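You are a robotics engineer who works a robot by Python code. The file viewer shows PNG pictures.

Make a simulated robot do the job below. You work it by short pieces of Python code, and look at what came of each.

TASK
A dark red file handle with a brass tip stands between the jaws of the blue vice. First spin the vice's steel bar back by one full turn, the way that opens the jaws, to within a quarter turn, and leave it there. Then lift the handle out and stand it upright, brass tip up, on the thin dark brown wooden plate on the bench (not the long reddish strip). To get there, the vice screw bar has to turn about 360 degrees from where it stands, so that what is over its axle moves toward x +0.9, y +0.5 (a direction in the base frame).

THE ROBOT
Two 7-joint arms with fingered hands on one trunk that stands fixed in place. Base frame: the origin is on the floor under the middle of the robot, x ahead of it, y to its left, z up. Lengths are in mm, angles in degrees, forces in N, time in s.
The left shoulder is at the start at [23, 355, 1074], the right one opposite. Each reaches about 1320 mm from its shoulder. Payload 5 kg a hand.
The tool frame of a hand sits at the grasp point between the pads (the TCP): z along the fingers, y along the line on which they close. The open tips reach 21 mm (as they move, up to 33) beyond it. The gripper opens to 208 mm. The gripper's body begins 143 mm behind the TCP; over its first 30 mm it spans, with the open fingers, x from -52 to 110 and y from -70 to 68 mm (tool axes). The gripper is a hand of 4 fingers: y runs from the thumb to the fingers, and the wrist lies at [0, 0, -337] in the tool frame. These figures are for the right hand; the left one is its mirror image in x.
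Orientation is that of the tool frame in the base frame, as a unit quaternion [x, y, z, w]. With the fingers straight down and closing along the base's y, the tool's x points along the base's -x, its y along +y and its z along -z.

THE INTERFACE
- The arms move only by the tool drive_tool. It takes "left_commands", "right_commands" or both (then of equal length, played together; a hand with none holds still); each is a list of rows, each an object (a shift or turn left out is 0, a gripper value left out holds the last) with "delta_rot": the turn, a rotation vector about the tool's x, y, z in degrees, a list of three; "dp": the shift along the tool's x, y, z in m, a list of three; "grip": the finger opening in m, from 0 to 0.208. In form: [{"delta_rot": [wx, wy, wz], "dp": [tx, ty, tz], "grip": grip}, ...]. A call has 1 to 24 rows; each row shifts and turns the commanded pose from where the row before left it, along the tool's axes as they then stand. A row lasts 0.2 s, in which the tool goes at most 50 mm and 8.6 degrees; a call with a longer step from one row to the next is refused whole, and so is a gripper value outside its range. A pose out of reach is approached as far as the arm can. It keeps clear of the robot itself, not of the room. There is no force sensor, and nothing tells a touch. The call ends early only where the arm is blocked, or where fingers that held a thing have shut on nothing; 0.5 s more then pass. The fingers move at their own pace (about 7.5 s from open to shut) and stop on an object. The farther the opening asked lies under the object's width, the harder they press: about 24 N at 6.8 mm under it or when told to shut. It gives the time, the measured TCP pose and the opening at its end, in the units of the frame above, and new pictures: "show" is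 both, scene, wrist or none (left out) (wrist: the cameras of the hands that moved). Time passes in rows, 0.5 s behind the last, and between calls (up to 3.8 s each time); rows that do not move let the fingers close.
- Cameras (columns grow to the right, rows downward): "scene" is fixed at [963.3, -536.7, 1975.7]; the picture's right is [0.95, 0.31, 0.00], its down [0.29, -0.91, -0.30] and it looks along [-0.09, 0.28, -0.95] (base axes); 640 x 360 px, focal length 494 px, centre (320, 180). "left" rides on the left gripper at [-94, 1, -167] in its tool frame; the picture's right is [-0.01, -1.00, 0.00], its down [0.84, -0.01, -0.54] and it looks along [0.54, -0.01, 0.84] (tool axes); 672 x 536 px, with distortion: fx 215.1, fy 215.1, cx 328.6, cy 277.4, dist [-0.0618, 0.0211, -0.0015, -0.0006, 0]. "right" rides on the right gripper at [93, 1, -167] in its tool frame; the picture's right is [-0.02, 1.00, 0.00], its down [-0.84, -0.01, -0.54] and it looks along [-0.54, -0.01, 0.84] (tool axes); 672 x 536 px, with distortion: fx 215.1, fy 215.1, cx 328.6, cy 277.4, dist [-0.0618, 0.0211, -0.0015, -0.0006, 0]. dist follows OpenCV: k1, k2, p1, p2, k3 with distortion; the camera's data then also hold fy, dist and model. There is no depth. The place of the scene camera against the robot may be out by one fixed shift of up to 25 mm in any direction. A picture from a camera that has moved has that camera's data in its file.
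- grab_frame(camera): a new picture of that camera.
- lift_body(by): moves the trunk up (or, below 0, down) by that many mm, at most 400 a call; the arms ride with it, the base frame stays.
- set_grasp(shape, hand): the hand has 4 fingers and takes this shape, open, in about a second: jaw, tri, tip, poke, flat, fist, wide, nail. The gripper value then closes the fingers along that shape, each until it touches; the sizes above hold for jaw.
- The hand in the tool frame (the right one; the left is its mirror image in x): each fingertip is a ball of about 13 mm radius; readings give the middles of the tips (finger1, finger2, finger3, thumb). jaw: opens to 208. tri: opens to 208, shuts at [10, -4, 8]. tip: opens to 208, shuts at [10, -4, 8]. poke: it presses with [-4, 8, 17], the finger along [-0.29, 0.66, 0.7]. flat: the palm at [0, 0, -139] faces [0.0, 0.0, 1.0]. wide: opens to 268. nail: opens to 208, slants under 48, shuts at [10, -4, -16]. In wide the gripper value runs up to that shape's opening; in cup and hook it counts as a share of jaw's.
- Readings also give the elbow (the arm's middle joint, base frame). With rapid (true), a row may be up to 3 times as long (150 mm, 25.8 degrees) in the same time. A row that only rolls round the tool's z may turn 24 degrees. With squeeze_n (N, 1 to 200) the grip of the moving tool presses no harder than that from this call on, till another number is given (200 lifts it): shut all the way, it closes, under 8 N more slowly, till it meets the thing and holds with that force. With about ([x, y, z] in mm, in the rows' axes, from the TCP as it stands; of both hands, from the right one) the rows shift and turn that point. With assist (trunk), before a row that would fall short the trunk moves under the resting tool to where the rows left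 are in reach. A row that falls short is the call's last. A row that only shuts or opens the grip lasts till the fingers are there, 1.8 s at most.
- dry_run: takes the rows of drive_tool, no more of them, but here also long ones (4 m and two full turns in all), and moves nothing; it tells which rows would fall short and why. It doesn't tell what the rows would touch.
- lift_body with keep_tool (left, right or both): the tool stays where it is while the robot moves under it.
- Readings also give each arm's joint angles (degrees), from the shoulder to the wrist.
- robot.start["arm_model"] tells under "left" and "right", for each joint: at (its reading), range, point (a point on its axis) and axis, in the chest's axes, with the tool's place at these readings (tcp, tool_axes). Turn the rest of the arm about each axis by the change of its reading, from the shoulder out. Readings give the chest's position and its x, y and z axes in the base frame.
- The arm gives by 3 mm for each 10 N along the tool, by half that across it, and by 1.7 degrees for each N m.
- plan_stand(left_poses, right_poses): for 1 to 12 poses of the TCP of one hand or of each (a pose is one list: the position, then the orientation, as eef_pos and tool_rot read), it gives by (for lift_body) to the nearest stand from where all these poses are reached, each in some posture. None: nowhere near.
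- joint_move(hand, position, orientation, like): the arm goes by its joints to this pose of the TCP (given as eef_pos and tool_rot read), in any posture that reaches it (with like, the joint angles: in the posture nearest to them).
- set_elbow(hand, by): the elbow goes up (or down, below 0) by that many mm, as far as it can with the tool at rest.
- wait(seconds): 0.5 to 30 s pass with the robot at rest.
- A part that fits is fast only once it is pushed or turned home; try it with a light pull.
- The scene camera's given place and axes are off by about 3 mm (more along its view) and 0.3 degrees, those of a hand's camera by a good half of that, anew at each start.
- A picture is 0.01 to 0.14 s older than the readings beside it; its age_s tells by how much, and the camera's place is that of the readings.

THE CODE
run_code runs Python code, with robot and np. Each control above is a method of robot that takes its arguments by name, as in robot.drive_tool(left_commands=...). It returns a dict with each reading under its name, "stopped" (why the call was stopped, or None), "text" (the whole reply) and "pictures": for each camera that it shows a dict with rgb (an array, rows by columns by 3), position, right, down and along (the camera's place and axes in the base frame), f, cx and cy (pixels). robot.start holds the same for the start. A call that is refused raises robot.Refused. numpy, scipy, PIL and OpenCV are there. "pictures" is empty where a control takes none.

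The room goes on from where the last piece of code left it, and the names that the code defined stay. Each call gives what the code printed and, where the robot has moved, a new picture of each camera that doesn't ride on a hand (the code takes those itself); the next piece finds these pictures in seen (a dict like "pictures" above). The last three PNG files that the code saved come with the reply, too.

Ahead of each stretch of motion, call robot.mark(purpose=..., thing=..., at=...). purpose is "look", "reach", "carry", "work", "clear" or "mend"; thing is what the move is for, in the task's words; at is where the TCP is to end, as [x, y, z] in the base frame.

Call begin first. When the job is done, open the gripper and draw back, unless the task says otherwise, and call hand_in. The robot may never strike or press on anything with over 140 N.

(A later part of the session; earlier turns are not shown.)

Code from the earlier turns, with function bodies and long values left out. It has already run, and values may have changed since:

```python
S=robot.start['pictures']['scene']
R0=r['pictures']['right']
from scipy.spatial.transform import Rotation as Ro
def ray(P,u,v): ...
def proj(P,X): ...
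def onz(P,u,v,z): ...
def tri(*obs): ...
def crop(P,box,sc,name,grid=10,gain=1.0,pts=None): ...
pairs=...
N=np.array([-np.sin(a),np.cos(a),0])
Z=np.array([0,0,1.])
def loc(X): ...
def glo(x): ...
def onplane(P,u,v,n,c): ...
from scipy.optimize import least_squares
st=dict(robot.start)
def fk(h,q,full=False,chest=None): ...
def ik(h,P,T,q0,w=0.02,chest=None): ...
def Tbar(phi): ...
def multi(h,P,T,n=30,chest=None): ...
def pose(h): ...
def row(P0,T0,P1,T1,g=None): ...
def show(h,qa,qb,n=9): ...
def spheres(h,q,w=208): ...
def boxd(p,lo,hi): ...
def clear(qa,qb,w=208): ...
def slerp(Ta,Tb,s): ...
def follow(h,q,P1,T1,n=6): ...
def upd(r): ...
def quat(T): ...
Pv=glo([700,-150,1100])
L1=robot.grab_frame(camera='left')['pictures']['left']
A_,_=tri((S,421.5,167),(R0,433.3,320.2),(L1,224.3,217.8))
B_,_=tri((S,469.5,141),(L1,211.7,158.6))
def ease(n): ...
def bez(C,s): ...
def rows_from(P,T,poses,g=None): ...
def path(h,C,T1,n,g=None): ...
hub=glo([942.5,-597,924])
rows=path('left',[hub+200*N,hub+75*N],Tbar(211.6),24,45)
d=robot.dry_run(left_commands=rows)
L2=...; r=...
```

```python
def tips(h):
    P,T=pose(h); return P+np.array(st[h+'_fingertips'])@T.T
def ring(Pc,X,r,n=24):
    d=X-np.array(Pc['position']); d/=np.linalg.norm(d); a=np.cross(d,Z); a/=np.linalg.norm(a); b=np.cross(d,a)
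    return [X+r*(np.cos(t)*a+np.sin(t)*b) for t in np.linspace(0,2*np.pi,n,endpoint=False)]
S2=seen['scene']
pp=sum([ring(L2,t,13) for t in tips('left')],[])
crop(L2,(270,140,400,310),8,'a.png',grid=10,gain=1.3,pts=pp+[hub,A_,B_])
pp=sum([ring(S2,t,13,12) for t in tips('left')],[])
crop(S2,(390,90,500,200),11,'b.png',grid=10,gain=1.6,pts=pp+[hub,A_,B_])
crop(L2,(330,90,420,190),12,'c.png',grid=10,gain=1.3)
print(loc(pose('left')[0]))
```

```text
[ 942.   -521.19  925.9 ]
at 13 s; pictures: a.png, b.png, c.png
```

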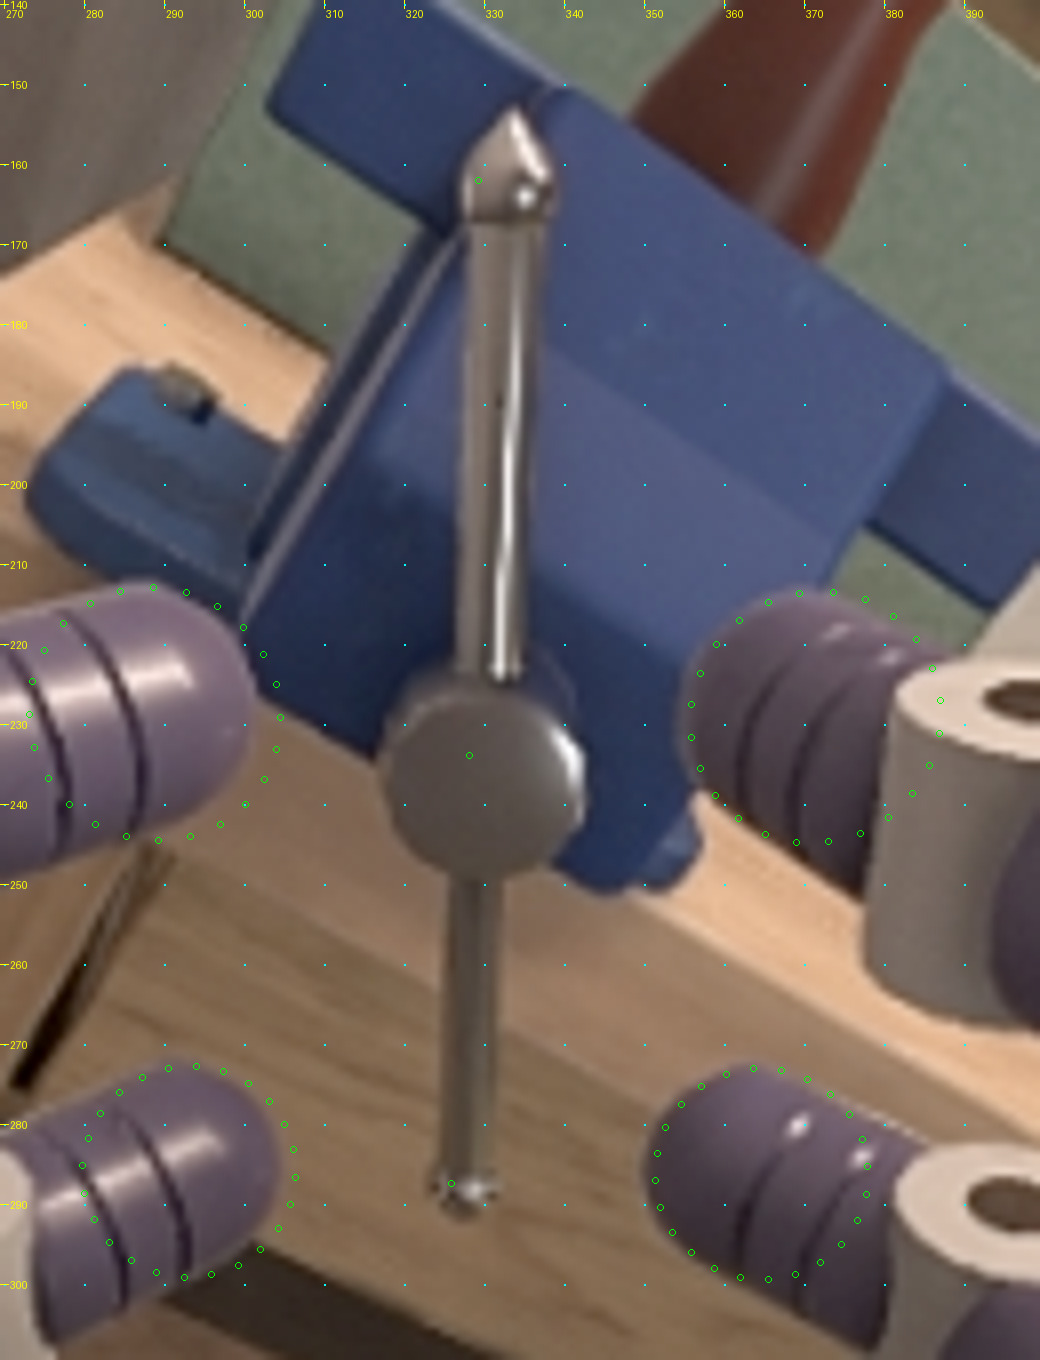

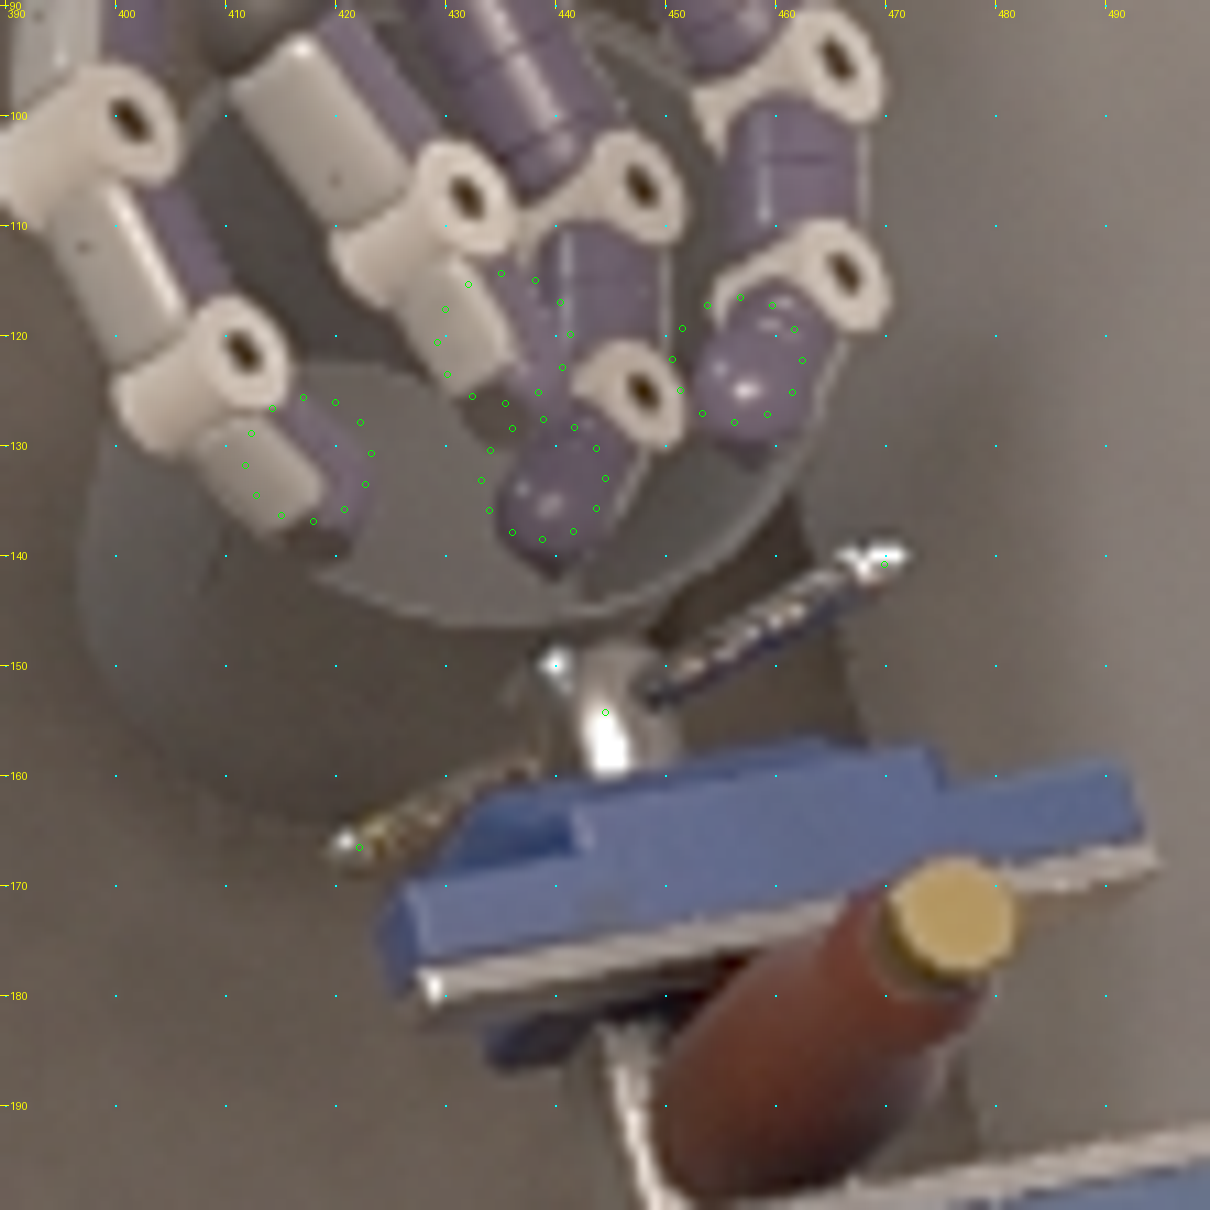

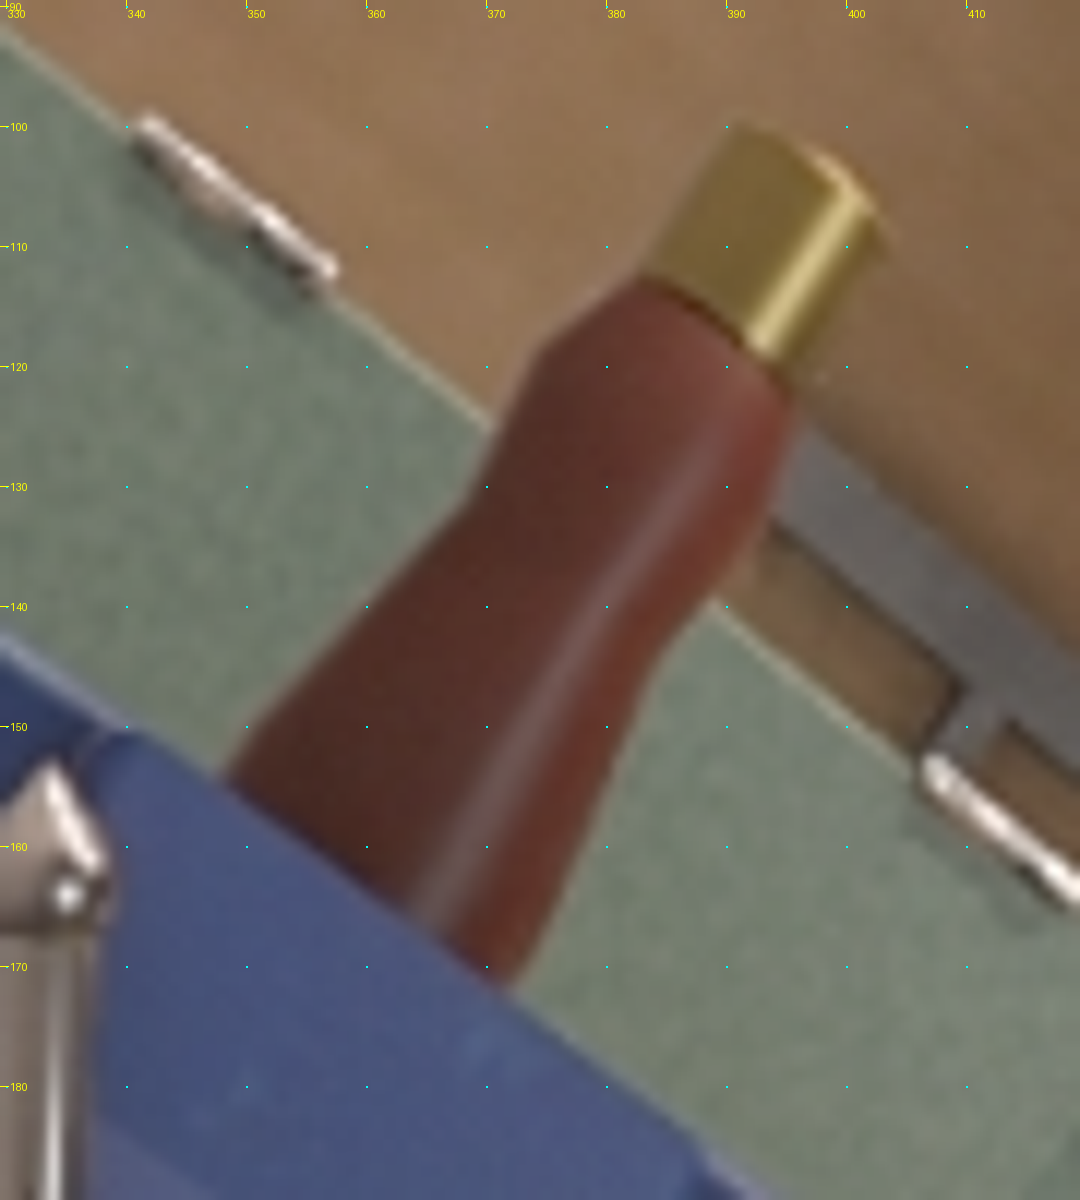

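```python
crop(L1,(265,200,415,300),8,'a.png',grid=10,gain=1.2)
crop(L2,(225,120,445,300),6,'b.png',grid=10,gain=1.2)
```

```text
at 13 s; pictures: a.png, b.png
```

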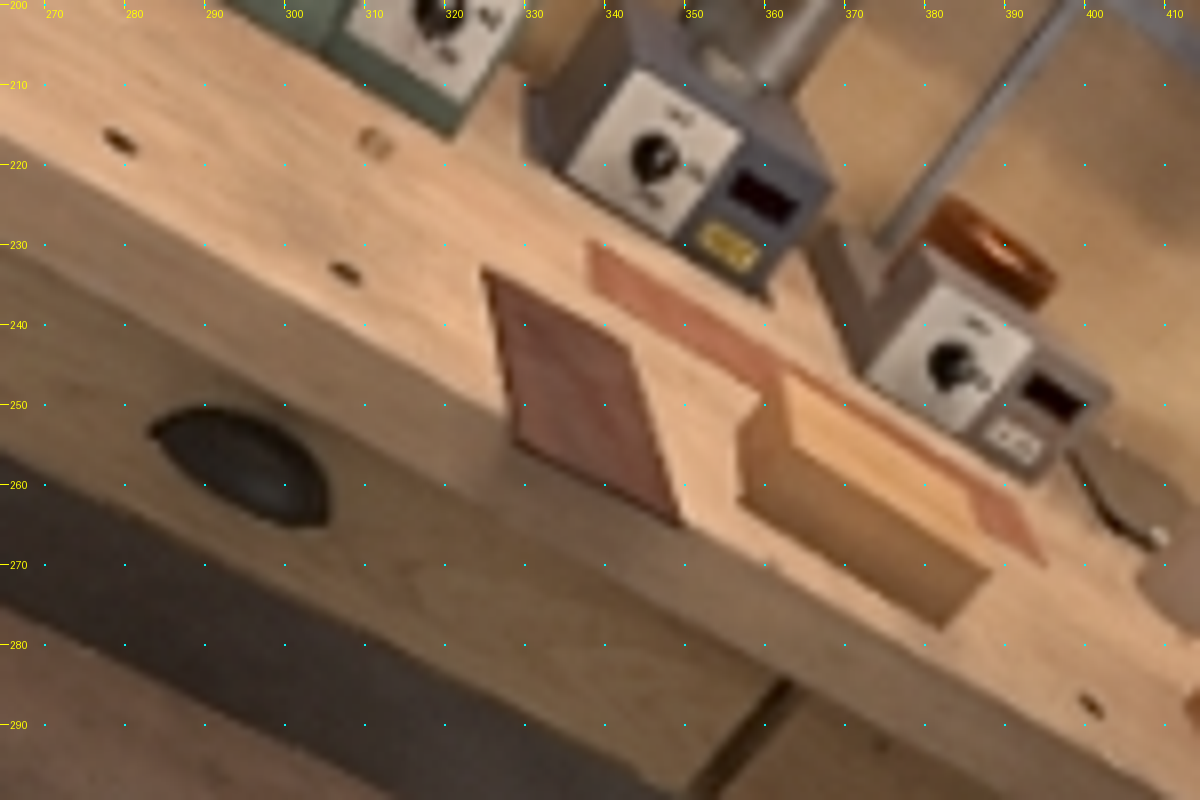

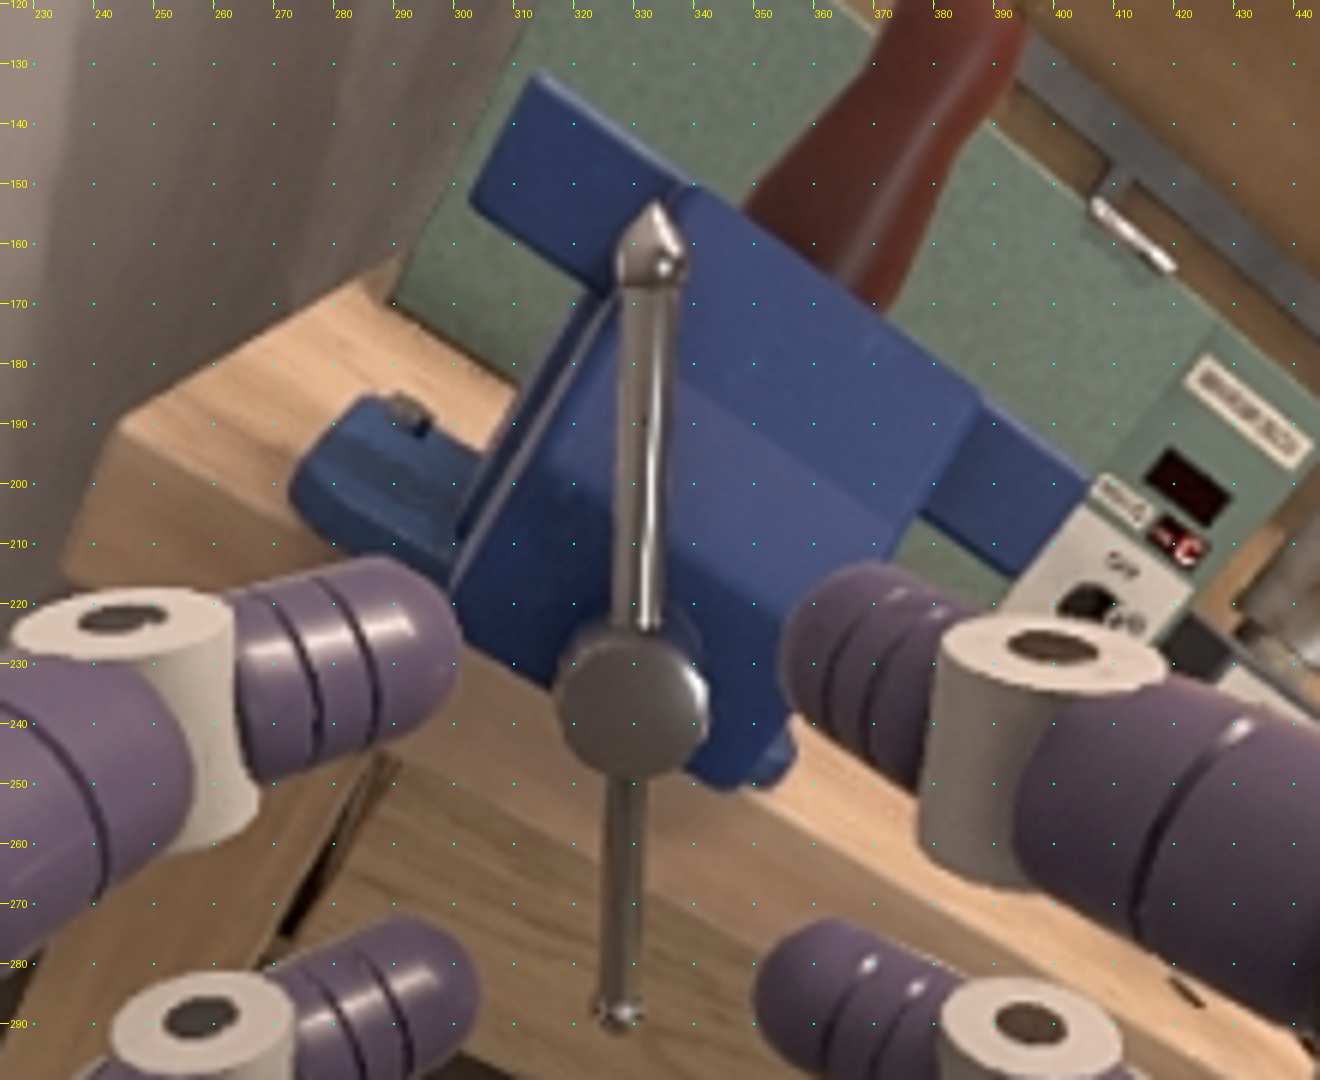

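```python
V={'S':(S,'s'),'R0':(R0,'r'),'L1':(L1,'l'),'L2':(L2,'l')}
O={k:{'S':a,'R0':b} for k,(a,b) in pairs.items() if k not in('fj','mj')}
for k,p in {'hole0':(401,287.7),'hole3':(307.6,233.6),'hole4':(279.4,217.1),'pl_fl':(349.8,264.8),'pl_fr':(328.5,253.7),'pl_br':(324.8,232.6),'pl_bl':(342.8,242.3),'strip':(338.2,235.5),'bolt':(258.2,195.2),'barend':(224.3,217.8)}.items(): O[k]['L1']=p
O['barend']['L2']=(327.3,287.7); O['hole3']['L2']=(422.2,284.9)
O['bartop']={'S':(468.7,141.5),'L1':(211.7,158.6),'L2':(333,163.5)}
O['hubf']={'L1':(216.3,191),'L2':(329.7,237.3)}
O['tip']={'S':(476.3,172.5),'L1':(251,133),'L2':(396.8,105.2)}
O['corner']={'S':(506.3,200.6),'L1':(190.8,174),'L2':(243.7,189.7)}
O['bolt2']={'S':(495.2,243.3),'L2':(292.5,187.5)}
O['oven']={'R0':(277.7,341.3),'L1':(320.7,217)}
O['knot']={'R0':(307.6,336.4),'L1':(311.2,217.4)}
O['knob']={'R0':(235,340),'L1':(346,219.3)}
O['b1']={'S':(144.3,197.7),'R0':(328,50.5)};O['b2']={'S':(200,157.3),'R0':(382,77.3)}
tl=tips('left'); known=[('L2',t,proj(L2,t)[0]+[-1.8,-0.7],0.8) for t in tl]
def adj(P,x):
    Rm=np.stack([P['right'],P['down'],P['along']],1); R2=Rm@Ro.from_rotvec(np.radians(x[3:6])).as_matrix()
    Q=dict(P); Q['position']=np.array(P['position'])+Rm@x[:3]; Q['right'],Q['down'],Q['along']=R2.T; return Q
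def bundle():
    global CX,PT
    ks=list(O); X0=np.array([tri(*[(V[v][0],*p) for v,p in O[k].items()])[0] for k in ks])
    sig=np.r_[[12]*3,[.3]*3,[1.7]*3,[.2]*3,[1.7]*3,[.2]*3]
    def f(x):
        c={'s':x[:6],'r':x[6:12],'l':x[12:18]}; Vs={v:adj(P,c[t]) for v,(P,t) in V.items()}; X=x[18:].reshape(-1,3)
        res=[x[:18]/sig]
        for k,Xk in zip(ks,X):
            for v,p in O[k].items(): res.append((proj(Vs[v],Xk)[0]-p)/0.5)
        for v,Xk,p,s in known: res.append((proj(Vs[v],Xk)[0]-p)/s)
        zz=np.array([X[ks.index(k)][2] for k in ['hole0','hole3','hole4','corner','knot','spot']]); res.append((zz-zz.mean())/0.5)
        return np.concatenate(res)
    r=least_squares(f,np.r_[np.zeros(18),X0.ravel()],loss='soft_l1'); x=r.x
    sd=np.sqrt(np.diag(np.linalg.inv(r.jac.T@r.jac)))[18:].reshape(-1,3)
    CX={'s':x[:6],'r':x[6:12],'l':x[12:18]}; PT=dict(zip(ks,x[18:].reshape(-1,3)))
    print(CX,'rms',np.sqrt(np.mean(r.fun**2)))
    for k,s in zip(ks,sd): print(k,loc(PT[k]),s)
bundle()
print('mid',loc((PT['bartop']+PT['barend'])/2),np.degrees(np.arctan2(*loc(PT['bartop']-PT['barend'])[[0,2]])))
Sa=adj(S,CX['s'])
print('mj corner',loc(tri((adj(R0,CX['r']),434,334.3),(adj(L1,CX['l']),232,200.5),(adj(L2,CX['l']),345.8,252))[0]))
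for u,v in [(434.7,203.6),(501.8,191.5),(428.3,180.7),(495,168.3)]: print(loc(onz(Sa,u,v,1003)))
```

```text
{'s': array([-5.94, -3.23, -6.02,  0.01,  0.14, -0.09]), 'r': array([ 0.6 ,  0.08,  0.35,  0.12,  0.09, -0.1 ]), 'l': array([ 1.23, -0.  ,  0.12, -0.18,  0.08,  0.26])} rms 0.4253273412514286
hole0 [ 167.67 -768.1   878.06] [1.83 2.6  1.3 ]
hole3 [ 649.   -768.22  878.15] [1.15 2.07 1.23]
hole4 [ 769.64 -768.02  878.14] [1.29 2.11 1.28]
pl_fl [ 460.45 -694.24  881.44] [1.39 2.12 2.29]
pl_fr [ 555.7  -684.76  881.87] [1.35 2.07 2.43]
pl_br [ 574.38 -872.81  881.45] [1.46 2.31 2.25]
pl_bl [ 480.41 -882.55  881.  ] [1.56 2.39 2.4 ]
strip [ 498.55 -944.53  879.16] [1.63 2.53 2.41]
bolt [ 872.96 -808.41  897.15] [1.44 2.21 2.1 ]
blk [ 412.9  -759.22  918.96] [1.51 2.19 2.74]
spot [ 401.1  -717.84  878.13] [1.58 2.22 1.3 ]
barend [ 901.2  -593.5   859.55] [0.81 1.86 1.21]
bartop [ 976.85 -594.1   990.73] [1.08 2.03 0.82]
hubf [ 940.03 -582.17  926.57] [1.19 3.11 1.32]
tip [ 939.03 -689.85 1083.2 ] [0.95 2.14 0.92]
corner [1068.8  -714.17  877.87] [1.44 2.11 1.16]
bolt2 [1007.58 -807.97  898.99] [1.32 2.28 1.34]
oven [  600.42 -1057.59   879.15] [3.31 3.91 3.26]
knot [ 652.7  -959.6   878.21] [2.84 3.15 1.31]
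knob [  473.77 -1110.37   927.03] [3.36 4.51 3.53]
b1 [  -6.11 -280.65   59.26] [ 9.85  5.05 30.11]
b2 [ 232.13 -146.36   52.83] [ 6.65  7.55 27.53]
mid [ 939.02 -593.8   925.14] 29.973788665668312
mj corner [ 903.57 -613.92  910.02]
[ 868.23 -718.01 1003.  ]
[1010.89 -718.11 1003.  ]
[ 867.44 -667.96 1003.  ]
[1011.54 -666.85 1003.  ]
at 13 s; pictures: none, as the robot has not moved
```

```python
hub=glo([939.5,-594,925.2])
rows=path('left',[hub+45*N,hub+8*N],Tbar(210),9,26)
r=upd(robot.drive_tool(left_commands=rows)); print(r['text']); print(loc(pose('left')[0]))
L3=robot.grab_frame(camera='left')['pictures']['left']; L3a=adj(L3,CX['l'])
S3=robot.grab_frame(camera='scene')['pictures']['scene']
pp=sum([ring(L3a,t,13) for t in tips('left')],[])
crop(L3a,(250,140,410,340),6,'a.png',grid=10,gain=1.3,pts=pp+[PT['hubf'],PT['bartop'],PT['barend']])
crop(S3,(400,110,510,220),11,'b.png',grid=10,gain=1.6)
```

```text
time: 15.0
left_eef_pos: [1107.2, -71.6, 924.4]
left_tool_rot: [0.192, 0.678, -0.508, 0.494]
left_gripper_width: 25.6
left_shape: jaw
left_fingertips: [[-30.0, 25.1, 8.0], [29.0, 24.2, 8.0], [29.3, -24.8, 8.3], [-28.7, -25.2, 8.3]]
left_joint angles: [76.8, 11.2, -76.3, 41.0, -11.6, 33.1, -156.3]
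left_elbow: [517.4, 417.7, 958.3]
right_eef_pos: [575.8, -352.5, 1234.3]
right_tool_rot: [0.108, 0.994, 0.0, 0.0]
right_gripper_width: 207.6
right_shape: jaw
right_fingertips: [[28.8, 115.9, 8.7], [-29.2, 115.7, 9.2], [-29.7, -116.1, 9.1], [29.1, -116.6, 7.2]]
right_joint angles: [135.0, 42.9, -93.4, 90.5, 124.8, -115.3, -22.9]
right_elbow: [307.9, -672.8, 1351.7]
left joints allow a turn about the tool's z of: [20.0, -360.0]
trunk travel left (down, up): [-452.0, 169.0]
chest position: [1.5, 0.4, 1074.9]
chest axes: [[0.9999, 0.0001, -0.0118], [-0.0001, 1.0, 0.0], [0.0118, 0.0001, 0.9999]]
[ 940.92 -587.95  924.4 ]
at 15 s; pictures: scene, a.png, b.png
```

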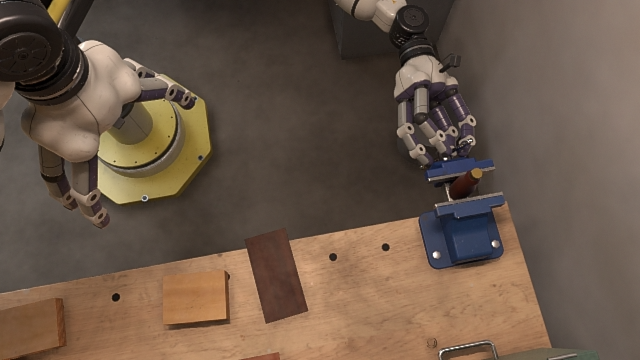

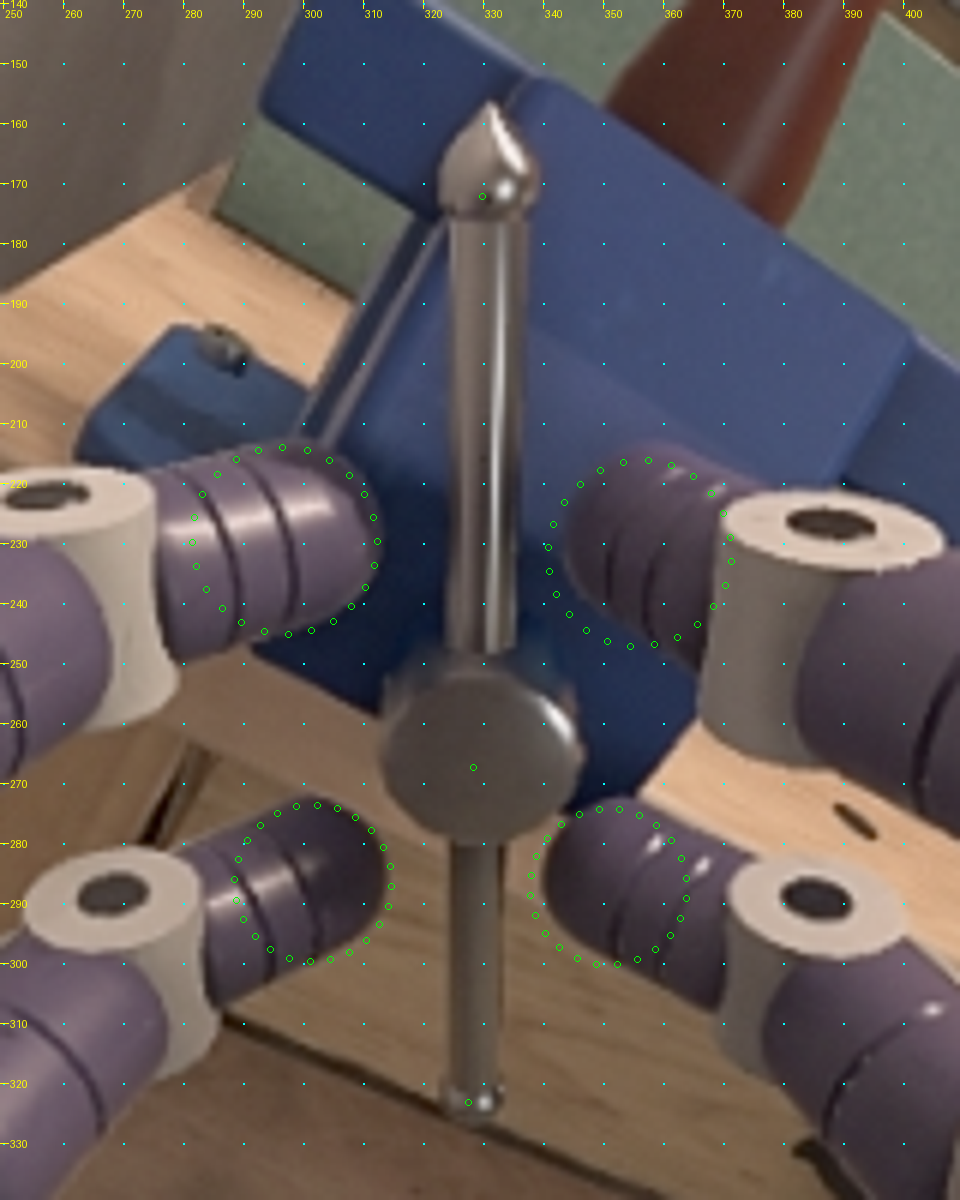

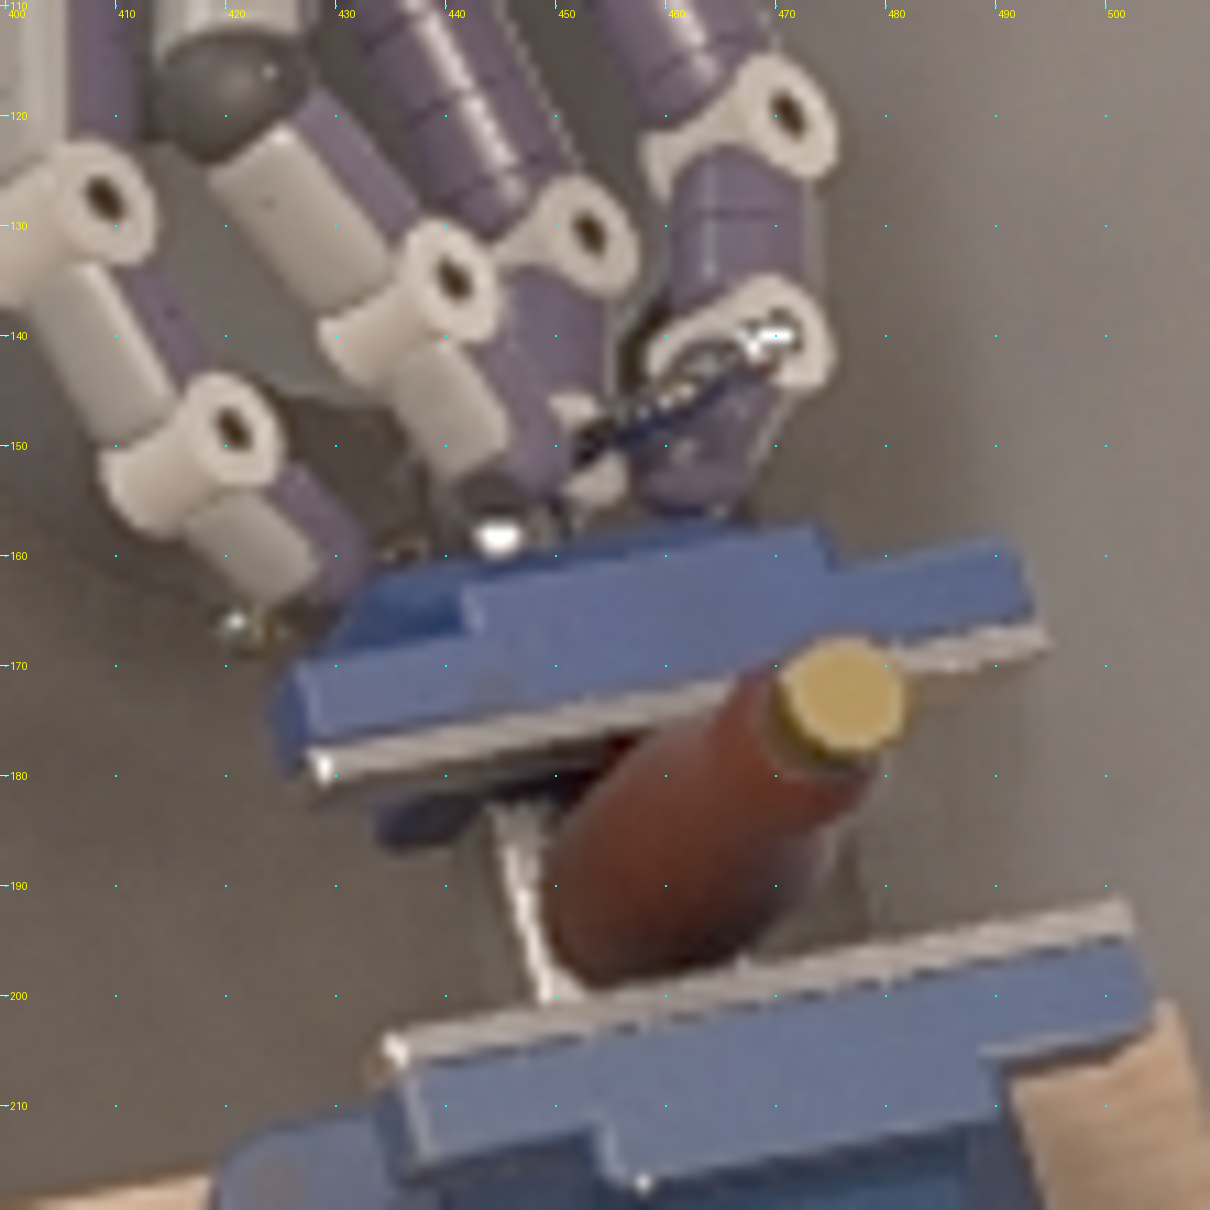

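```python
def intool(h,Pc,u,v,z):
    P,T=pose(h); X=onplane(Pc,u,v,T[:,2],T[:,2]@P+z); return T.T@(X-P)
for z in [4,6,8,10,12]:
    a_=intool('left',L3a,330.8,169.8,z); b_=intool('left',L3a,328.1,322.7,z)
    print(z,np.linalg.norm(a_-b_).round(1),(a_+b_)/2,a_,intool('left',L3a,329.6,265.5,z-12))
print(np.linalg.norm(PT['bartop']-PT['barend']))
P,T=pose('left'); print(np.degrees(Ro.from_matrix(T.T@Tbar(210)).as_rotvec()))
print(robot.dry_run(left_commands=[{'delta_rot':[0,0,-15],'dp':[0,0,-0.00012]}]*24)['text'])
```

```text
4 151.4 [-1.55 -2.62  4.  ] [-77.25  -2.61   4.  ] [-4.64 -2.88 -8.  ]
6 153.2 [-0.46 -2.64  6.  ] [-77.05  -2.63   6.  ] [-3.51 -2.91 -6.  ]
8 154.9 [ 0.63 -2.66  8.  ] [-76.85  -2.66   8.  ] [-2.38 -2.94 -4.  ]
10 156.7 [ 1.71 -2.68 10.  ] [-76.64  -2.68  10.  ] [-1.24 -2.96 -2.  ]
12 158.5 [ 2.8 -2.7 12. ] [-76.44  -2.7   12.  ] [-0.11 -2.99 -0.  ]
151.4300745783487
[-0.08  0.32 -0.01]
every row is in reach
left fingertips at the last pose, as now bent (base frame): [[1141.0, -59.0, 937.0], [1116.0, -73.0, 887.0], [1078.0, -93.0, 912.0], [1103.0, -79.0, 962.0]]
at 15 s; pictures: scene
```

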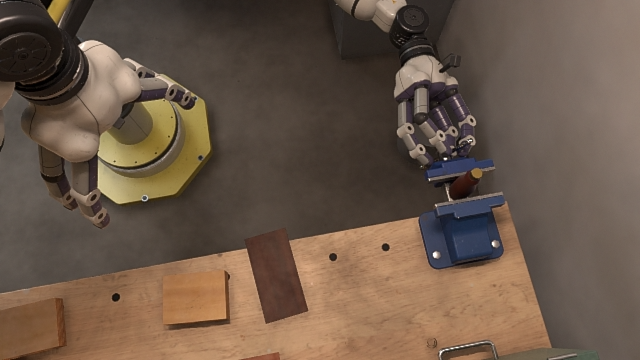

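```python
def brief(h):
    P,T=pose(h); print('t',st['time'],'stop',st['stopped'],'loc',loc(P),'w',st[h+'_gripper_width'],'q',st[h+'_joint angles'],'\n tips',st[h+'_fingertips'],'elbow',st[h+'_elbow'])
def phi_now():
    x=loc(pose('left')[1][:,0]); return (np.degrees(np.arctan2(x[0],x[2]))-180)%360
r=upd(robot.drive_tool(left_commands=[{'dp':[-0.0012,-0.0015,-0.001],'grip':0.0},{'grip':0.0},{},{}],squeeze_n=22)); brief('left'); print(phi_now())
L4=robot.grab_frame(camera='left')['pictures']['left']
crop(L4,(250,140,410,340),5,'a.png',grid=10,gain=1.3)
if 4<st['left_gripper_width']<14:
    robot.mark(purpose='work',thing="the vice's steel bar",at=st['left_eef_pos'])
    r=upd(robot.drive_tool(left_commands=[{'delta_rot':[0,0,-a],'dp':[0,0,-0.003*a/360]} for a in [3,6,9,12,12,12,12,12,12]])); brief('left'); print(phi_now()); print(r['text'])
    L5=robot.grab_frame(camera='left')['pictures']['left']
    crop(L5,(200,120,460,380),4,'b.png',grid=20,gain=1.3)
```

```text
t 16.3 stop None loc [ 939.44 -586.48  925.9 ] w 7.2 q [76.7, 11.5, -76.3, 41.7, -11.7, 32.6, -156.2] 
 tips [[-29.0, 15.2, 8.2], [29.2, 14.9, 8.3], [28.9, -14.7, 8.0], [-29.3, -15.3, 7.7]] elbow [519.1, 420.6, 964.0]
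30.108315723833755
t 18.6 stop None loc [ 939.27 -586.38  926.  ] w 7.2 q [83.0, 12.2, -94.0, 42.1, 14.5, 32.5, -77.7] 
 tips [[-28.9, 13.8, 7.9], [28.8, 13.4, 6.9], [29.5, -13.9, 6.6], [-29.1, -14.8, 7.6]] elbow [521.6, 427.8, 1005.9]
120.32296909101709
time: 18.6
left_eef_pos: [1105.0, -71.0, 926.0]
left_tool_rot: [0.347, -0.615, 0.708, 0.011]
left_gripper_width: 7.2
left_shape: jaw
left_fingertips: [[-28.9, 13.8, 7.9], [28.8, 13.4, 6.9], [29.5, -13.9, 6.6], [-29.1, -14.8, 7.6]]
left_joint angles: [83.0, 12.2, -94.0, 42.1, 14.5, 32.5, -77.7]
left_elbow: [521.6, 427.8, 1005.9]
right_eef_pos: [575.7, -352.7, 1234.4]
right_tool_rot: [0.108, 0.994, 0.0, 0.0]
right_gripper_width: 207.6
right_shape: jaw
right_fingertips: [[28.8, 115.9, 8.7], [-29.2, 115.7, 9.2], [-29.7, -116.1, 9.1], [29.1, -116.6, 7.2]]
right_joint angles: [135.0, 42.8, -93.3, 90.4, 124.8, -115.4, -22.9]
right_elbow: [311.9, -674.2, 1350.5]
left joints allow a turn about the tool's z of: [110.0, -270.0]
trunk travel left (down, up): [-452.0, 169.0]
chest position: [3.2, -1.2, 1073.8]
chest axes: [[0.9999, -0.0001, -0.012], [0.0001, 1.0, 0.0001], [0.012, -0.0001, 0.9999]]
at 19 s; pictures: scene, a.png, b.png
```

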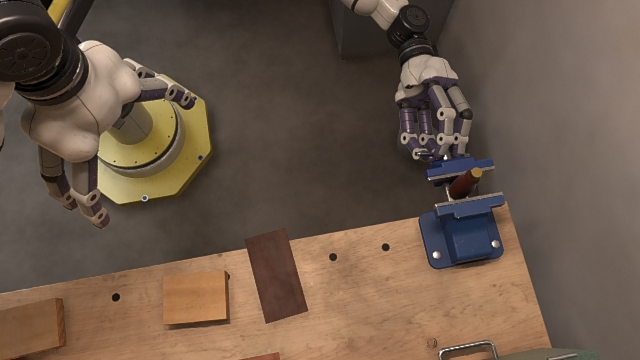

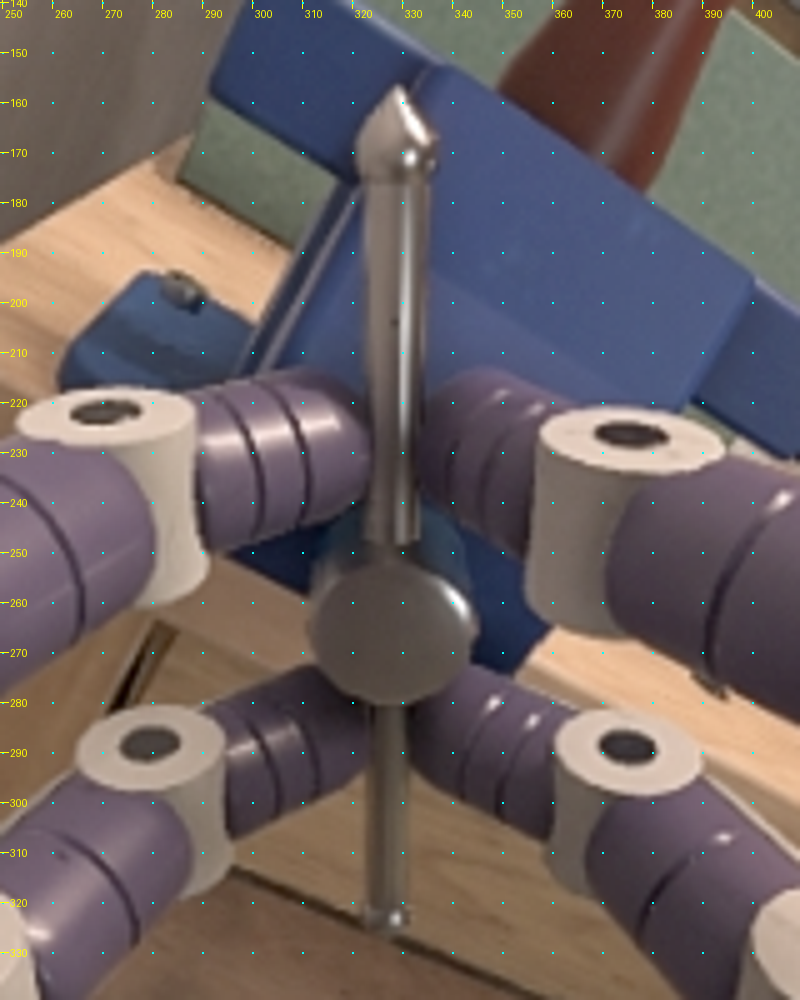

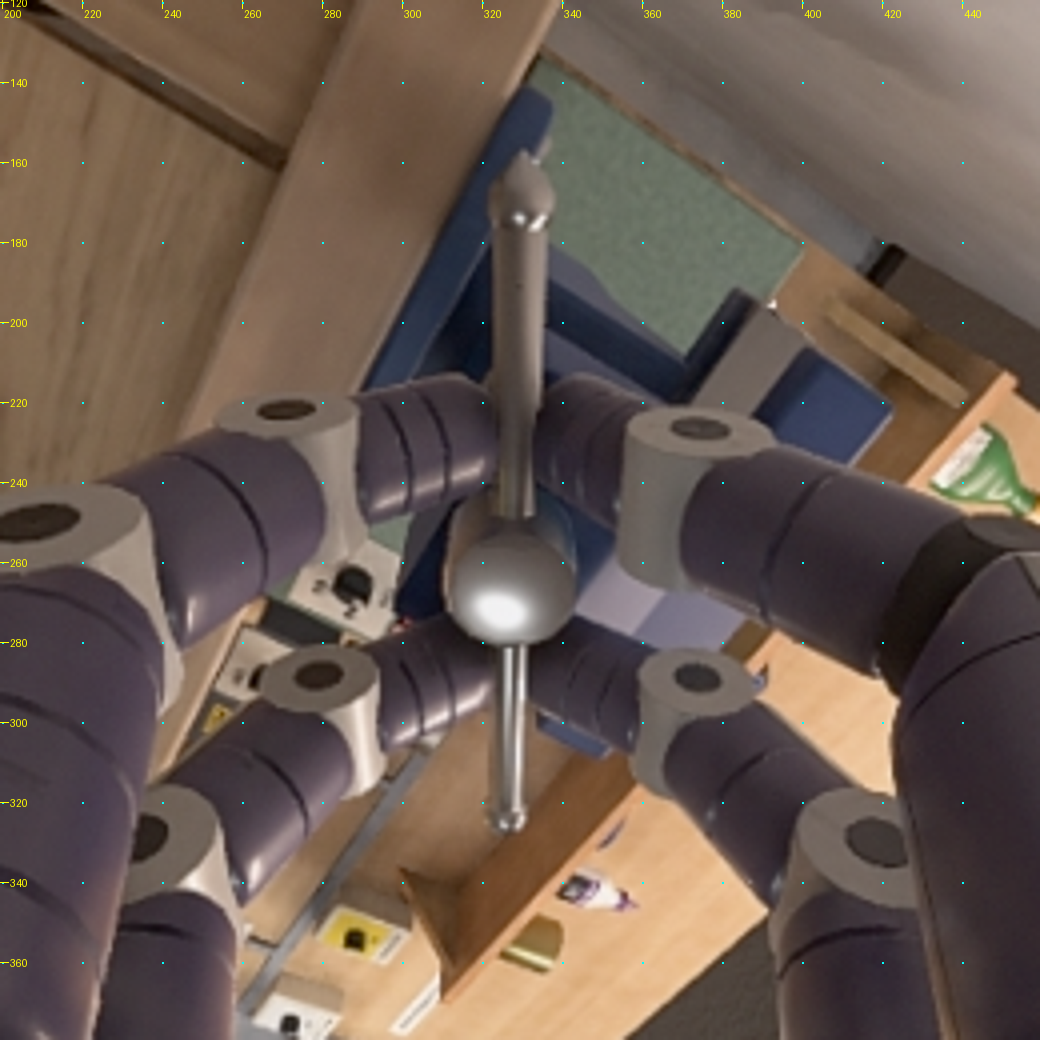

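```python
an=np.array([6,10]+[13]*16+[12,10,8,7,5,4.]); print(an.sum())
rows=[{'delta_rot':[0,0,-a],'dp':[0,0,-0.003*a/360]} for a in an]
d=robot.dry_run(left_commands=rows); print(d['text'])
if 'short' not in d['text']:
    r=upd(robot.drive_tool(left_commands=rows)); brief('left'); print(phi_now()); print(r['text'])
    L6=robot.grab_frame(camera='left')['pictures']['left']
    crop(L6,(200,70,480,350),4,'b.png',grid=20,gain=1.3)
    S6=robot.grab_frame(camera='scene')['pictures']['scene']
    crop(S6,(400,110,510,220),11,'a.png',grid=10,gain=1.6)
```

```text
270.0
every row is in reach
left fingertips at the last pose, as now bent (base frame): [[1131.0, -61.0, 944.0], [1105.0, -75.0, 894.0], [1084.0, -87.0, 908.0], [1110.0, -74.0, 958.0]]
t 24.0 stop None loc [ 939.38 -582.81  926.6 ] w 8.1 q [96.8, 5.7, -138.9, 42.3, 72.0, 44.3, 172.8] 
 tips [[-28.9, 13.8, 7.9], [28.8, 13.4, 6.9], [29.8, -14.3, 8.0], [-29.1, -13.6, 6.4]] elbow [533.7, 380.3, 1099.3]
30.069259381449115
time: 24.0
left_eef_pos: [1103.4, -67.8, 926.6]
left_tool_rot: [0.192, 0.679, -0.508, 0.493]
left_gripper_width: 8.1
left_shape: jaw
left_fingertips: [[-28.9, 13.8, 7.9], [28.8, 13.4, 6.9], [29.8, -14.3, 8.0], [-29.1, -13.6, 6.4]]
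left_joint angles: [96.8, 5.7, -138.9, 42.3, 72.0, 44.3, 172.8]
left_elbow: [533.7, 380.3, 1099.3]
right_eef_pos: [575.5, -352.6, 1234.7]
right_tool_rot: [0.108, 0.994, 0.0, 0.0]
right_gripper_width: 207.6
right_shape: jaw
right_fingertips: [[28.8, 115.9, 8.7], [-29.2, 115.7, 9.2], [-29.7, -116.1, 9.1], [29.1, -116.6, 7.2]]
right_joint angles: [135.0, 42.8, -93.3, 90.4, 124.8, -115.4, -22.9]
right_elbow: [311.9, -674.2, 1350.5]
left joints allow a turn about the tool's z of: [360.0, 0.0]
trunk travel left (down, up): [-452.0, 169.0]
chest position: [2.9, -1.2, 1074.1]
chest axes: [[0.9999, 0.0, -0.0117], [0.0, 1.0, 0.0001], [0.0117, -0.0001, 0.9999]]
at 24 s; pictures: scene, b.png, a.png
```

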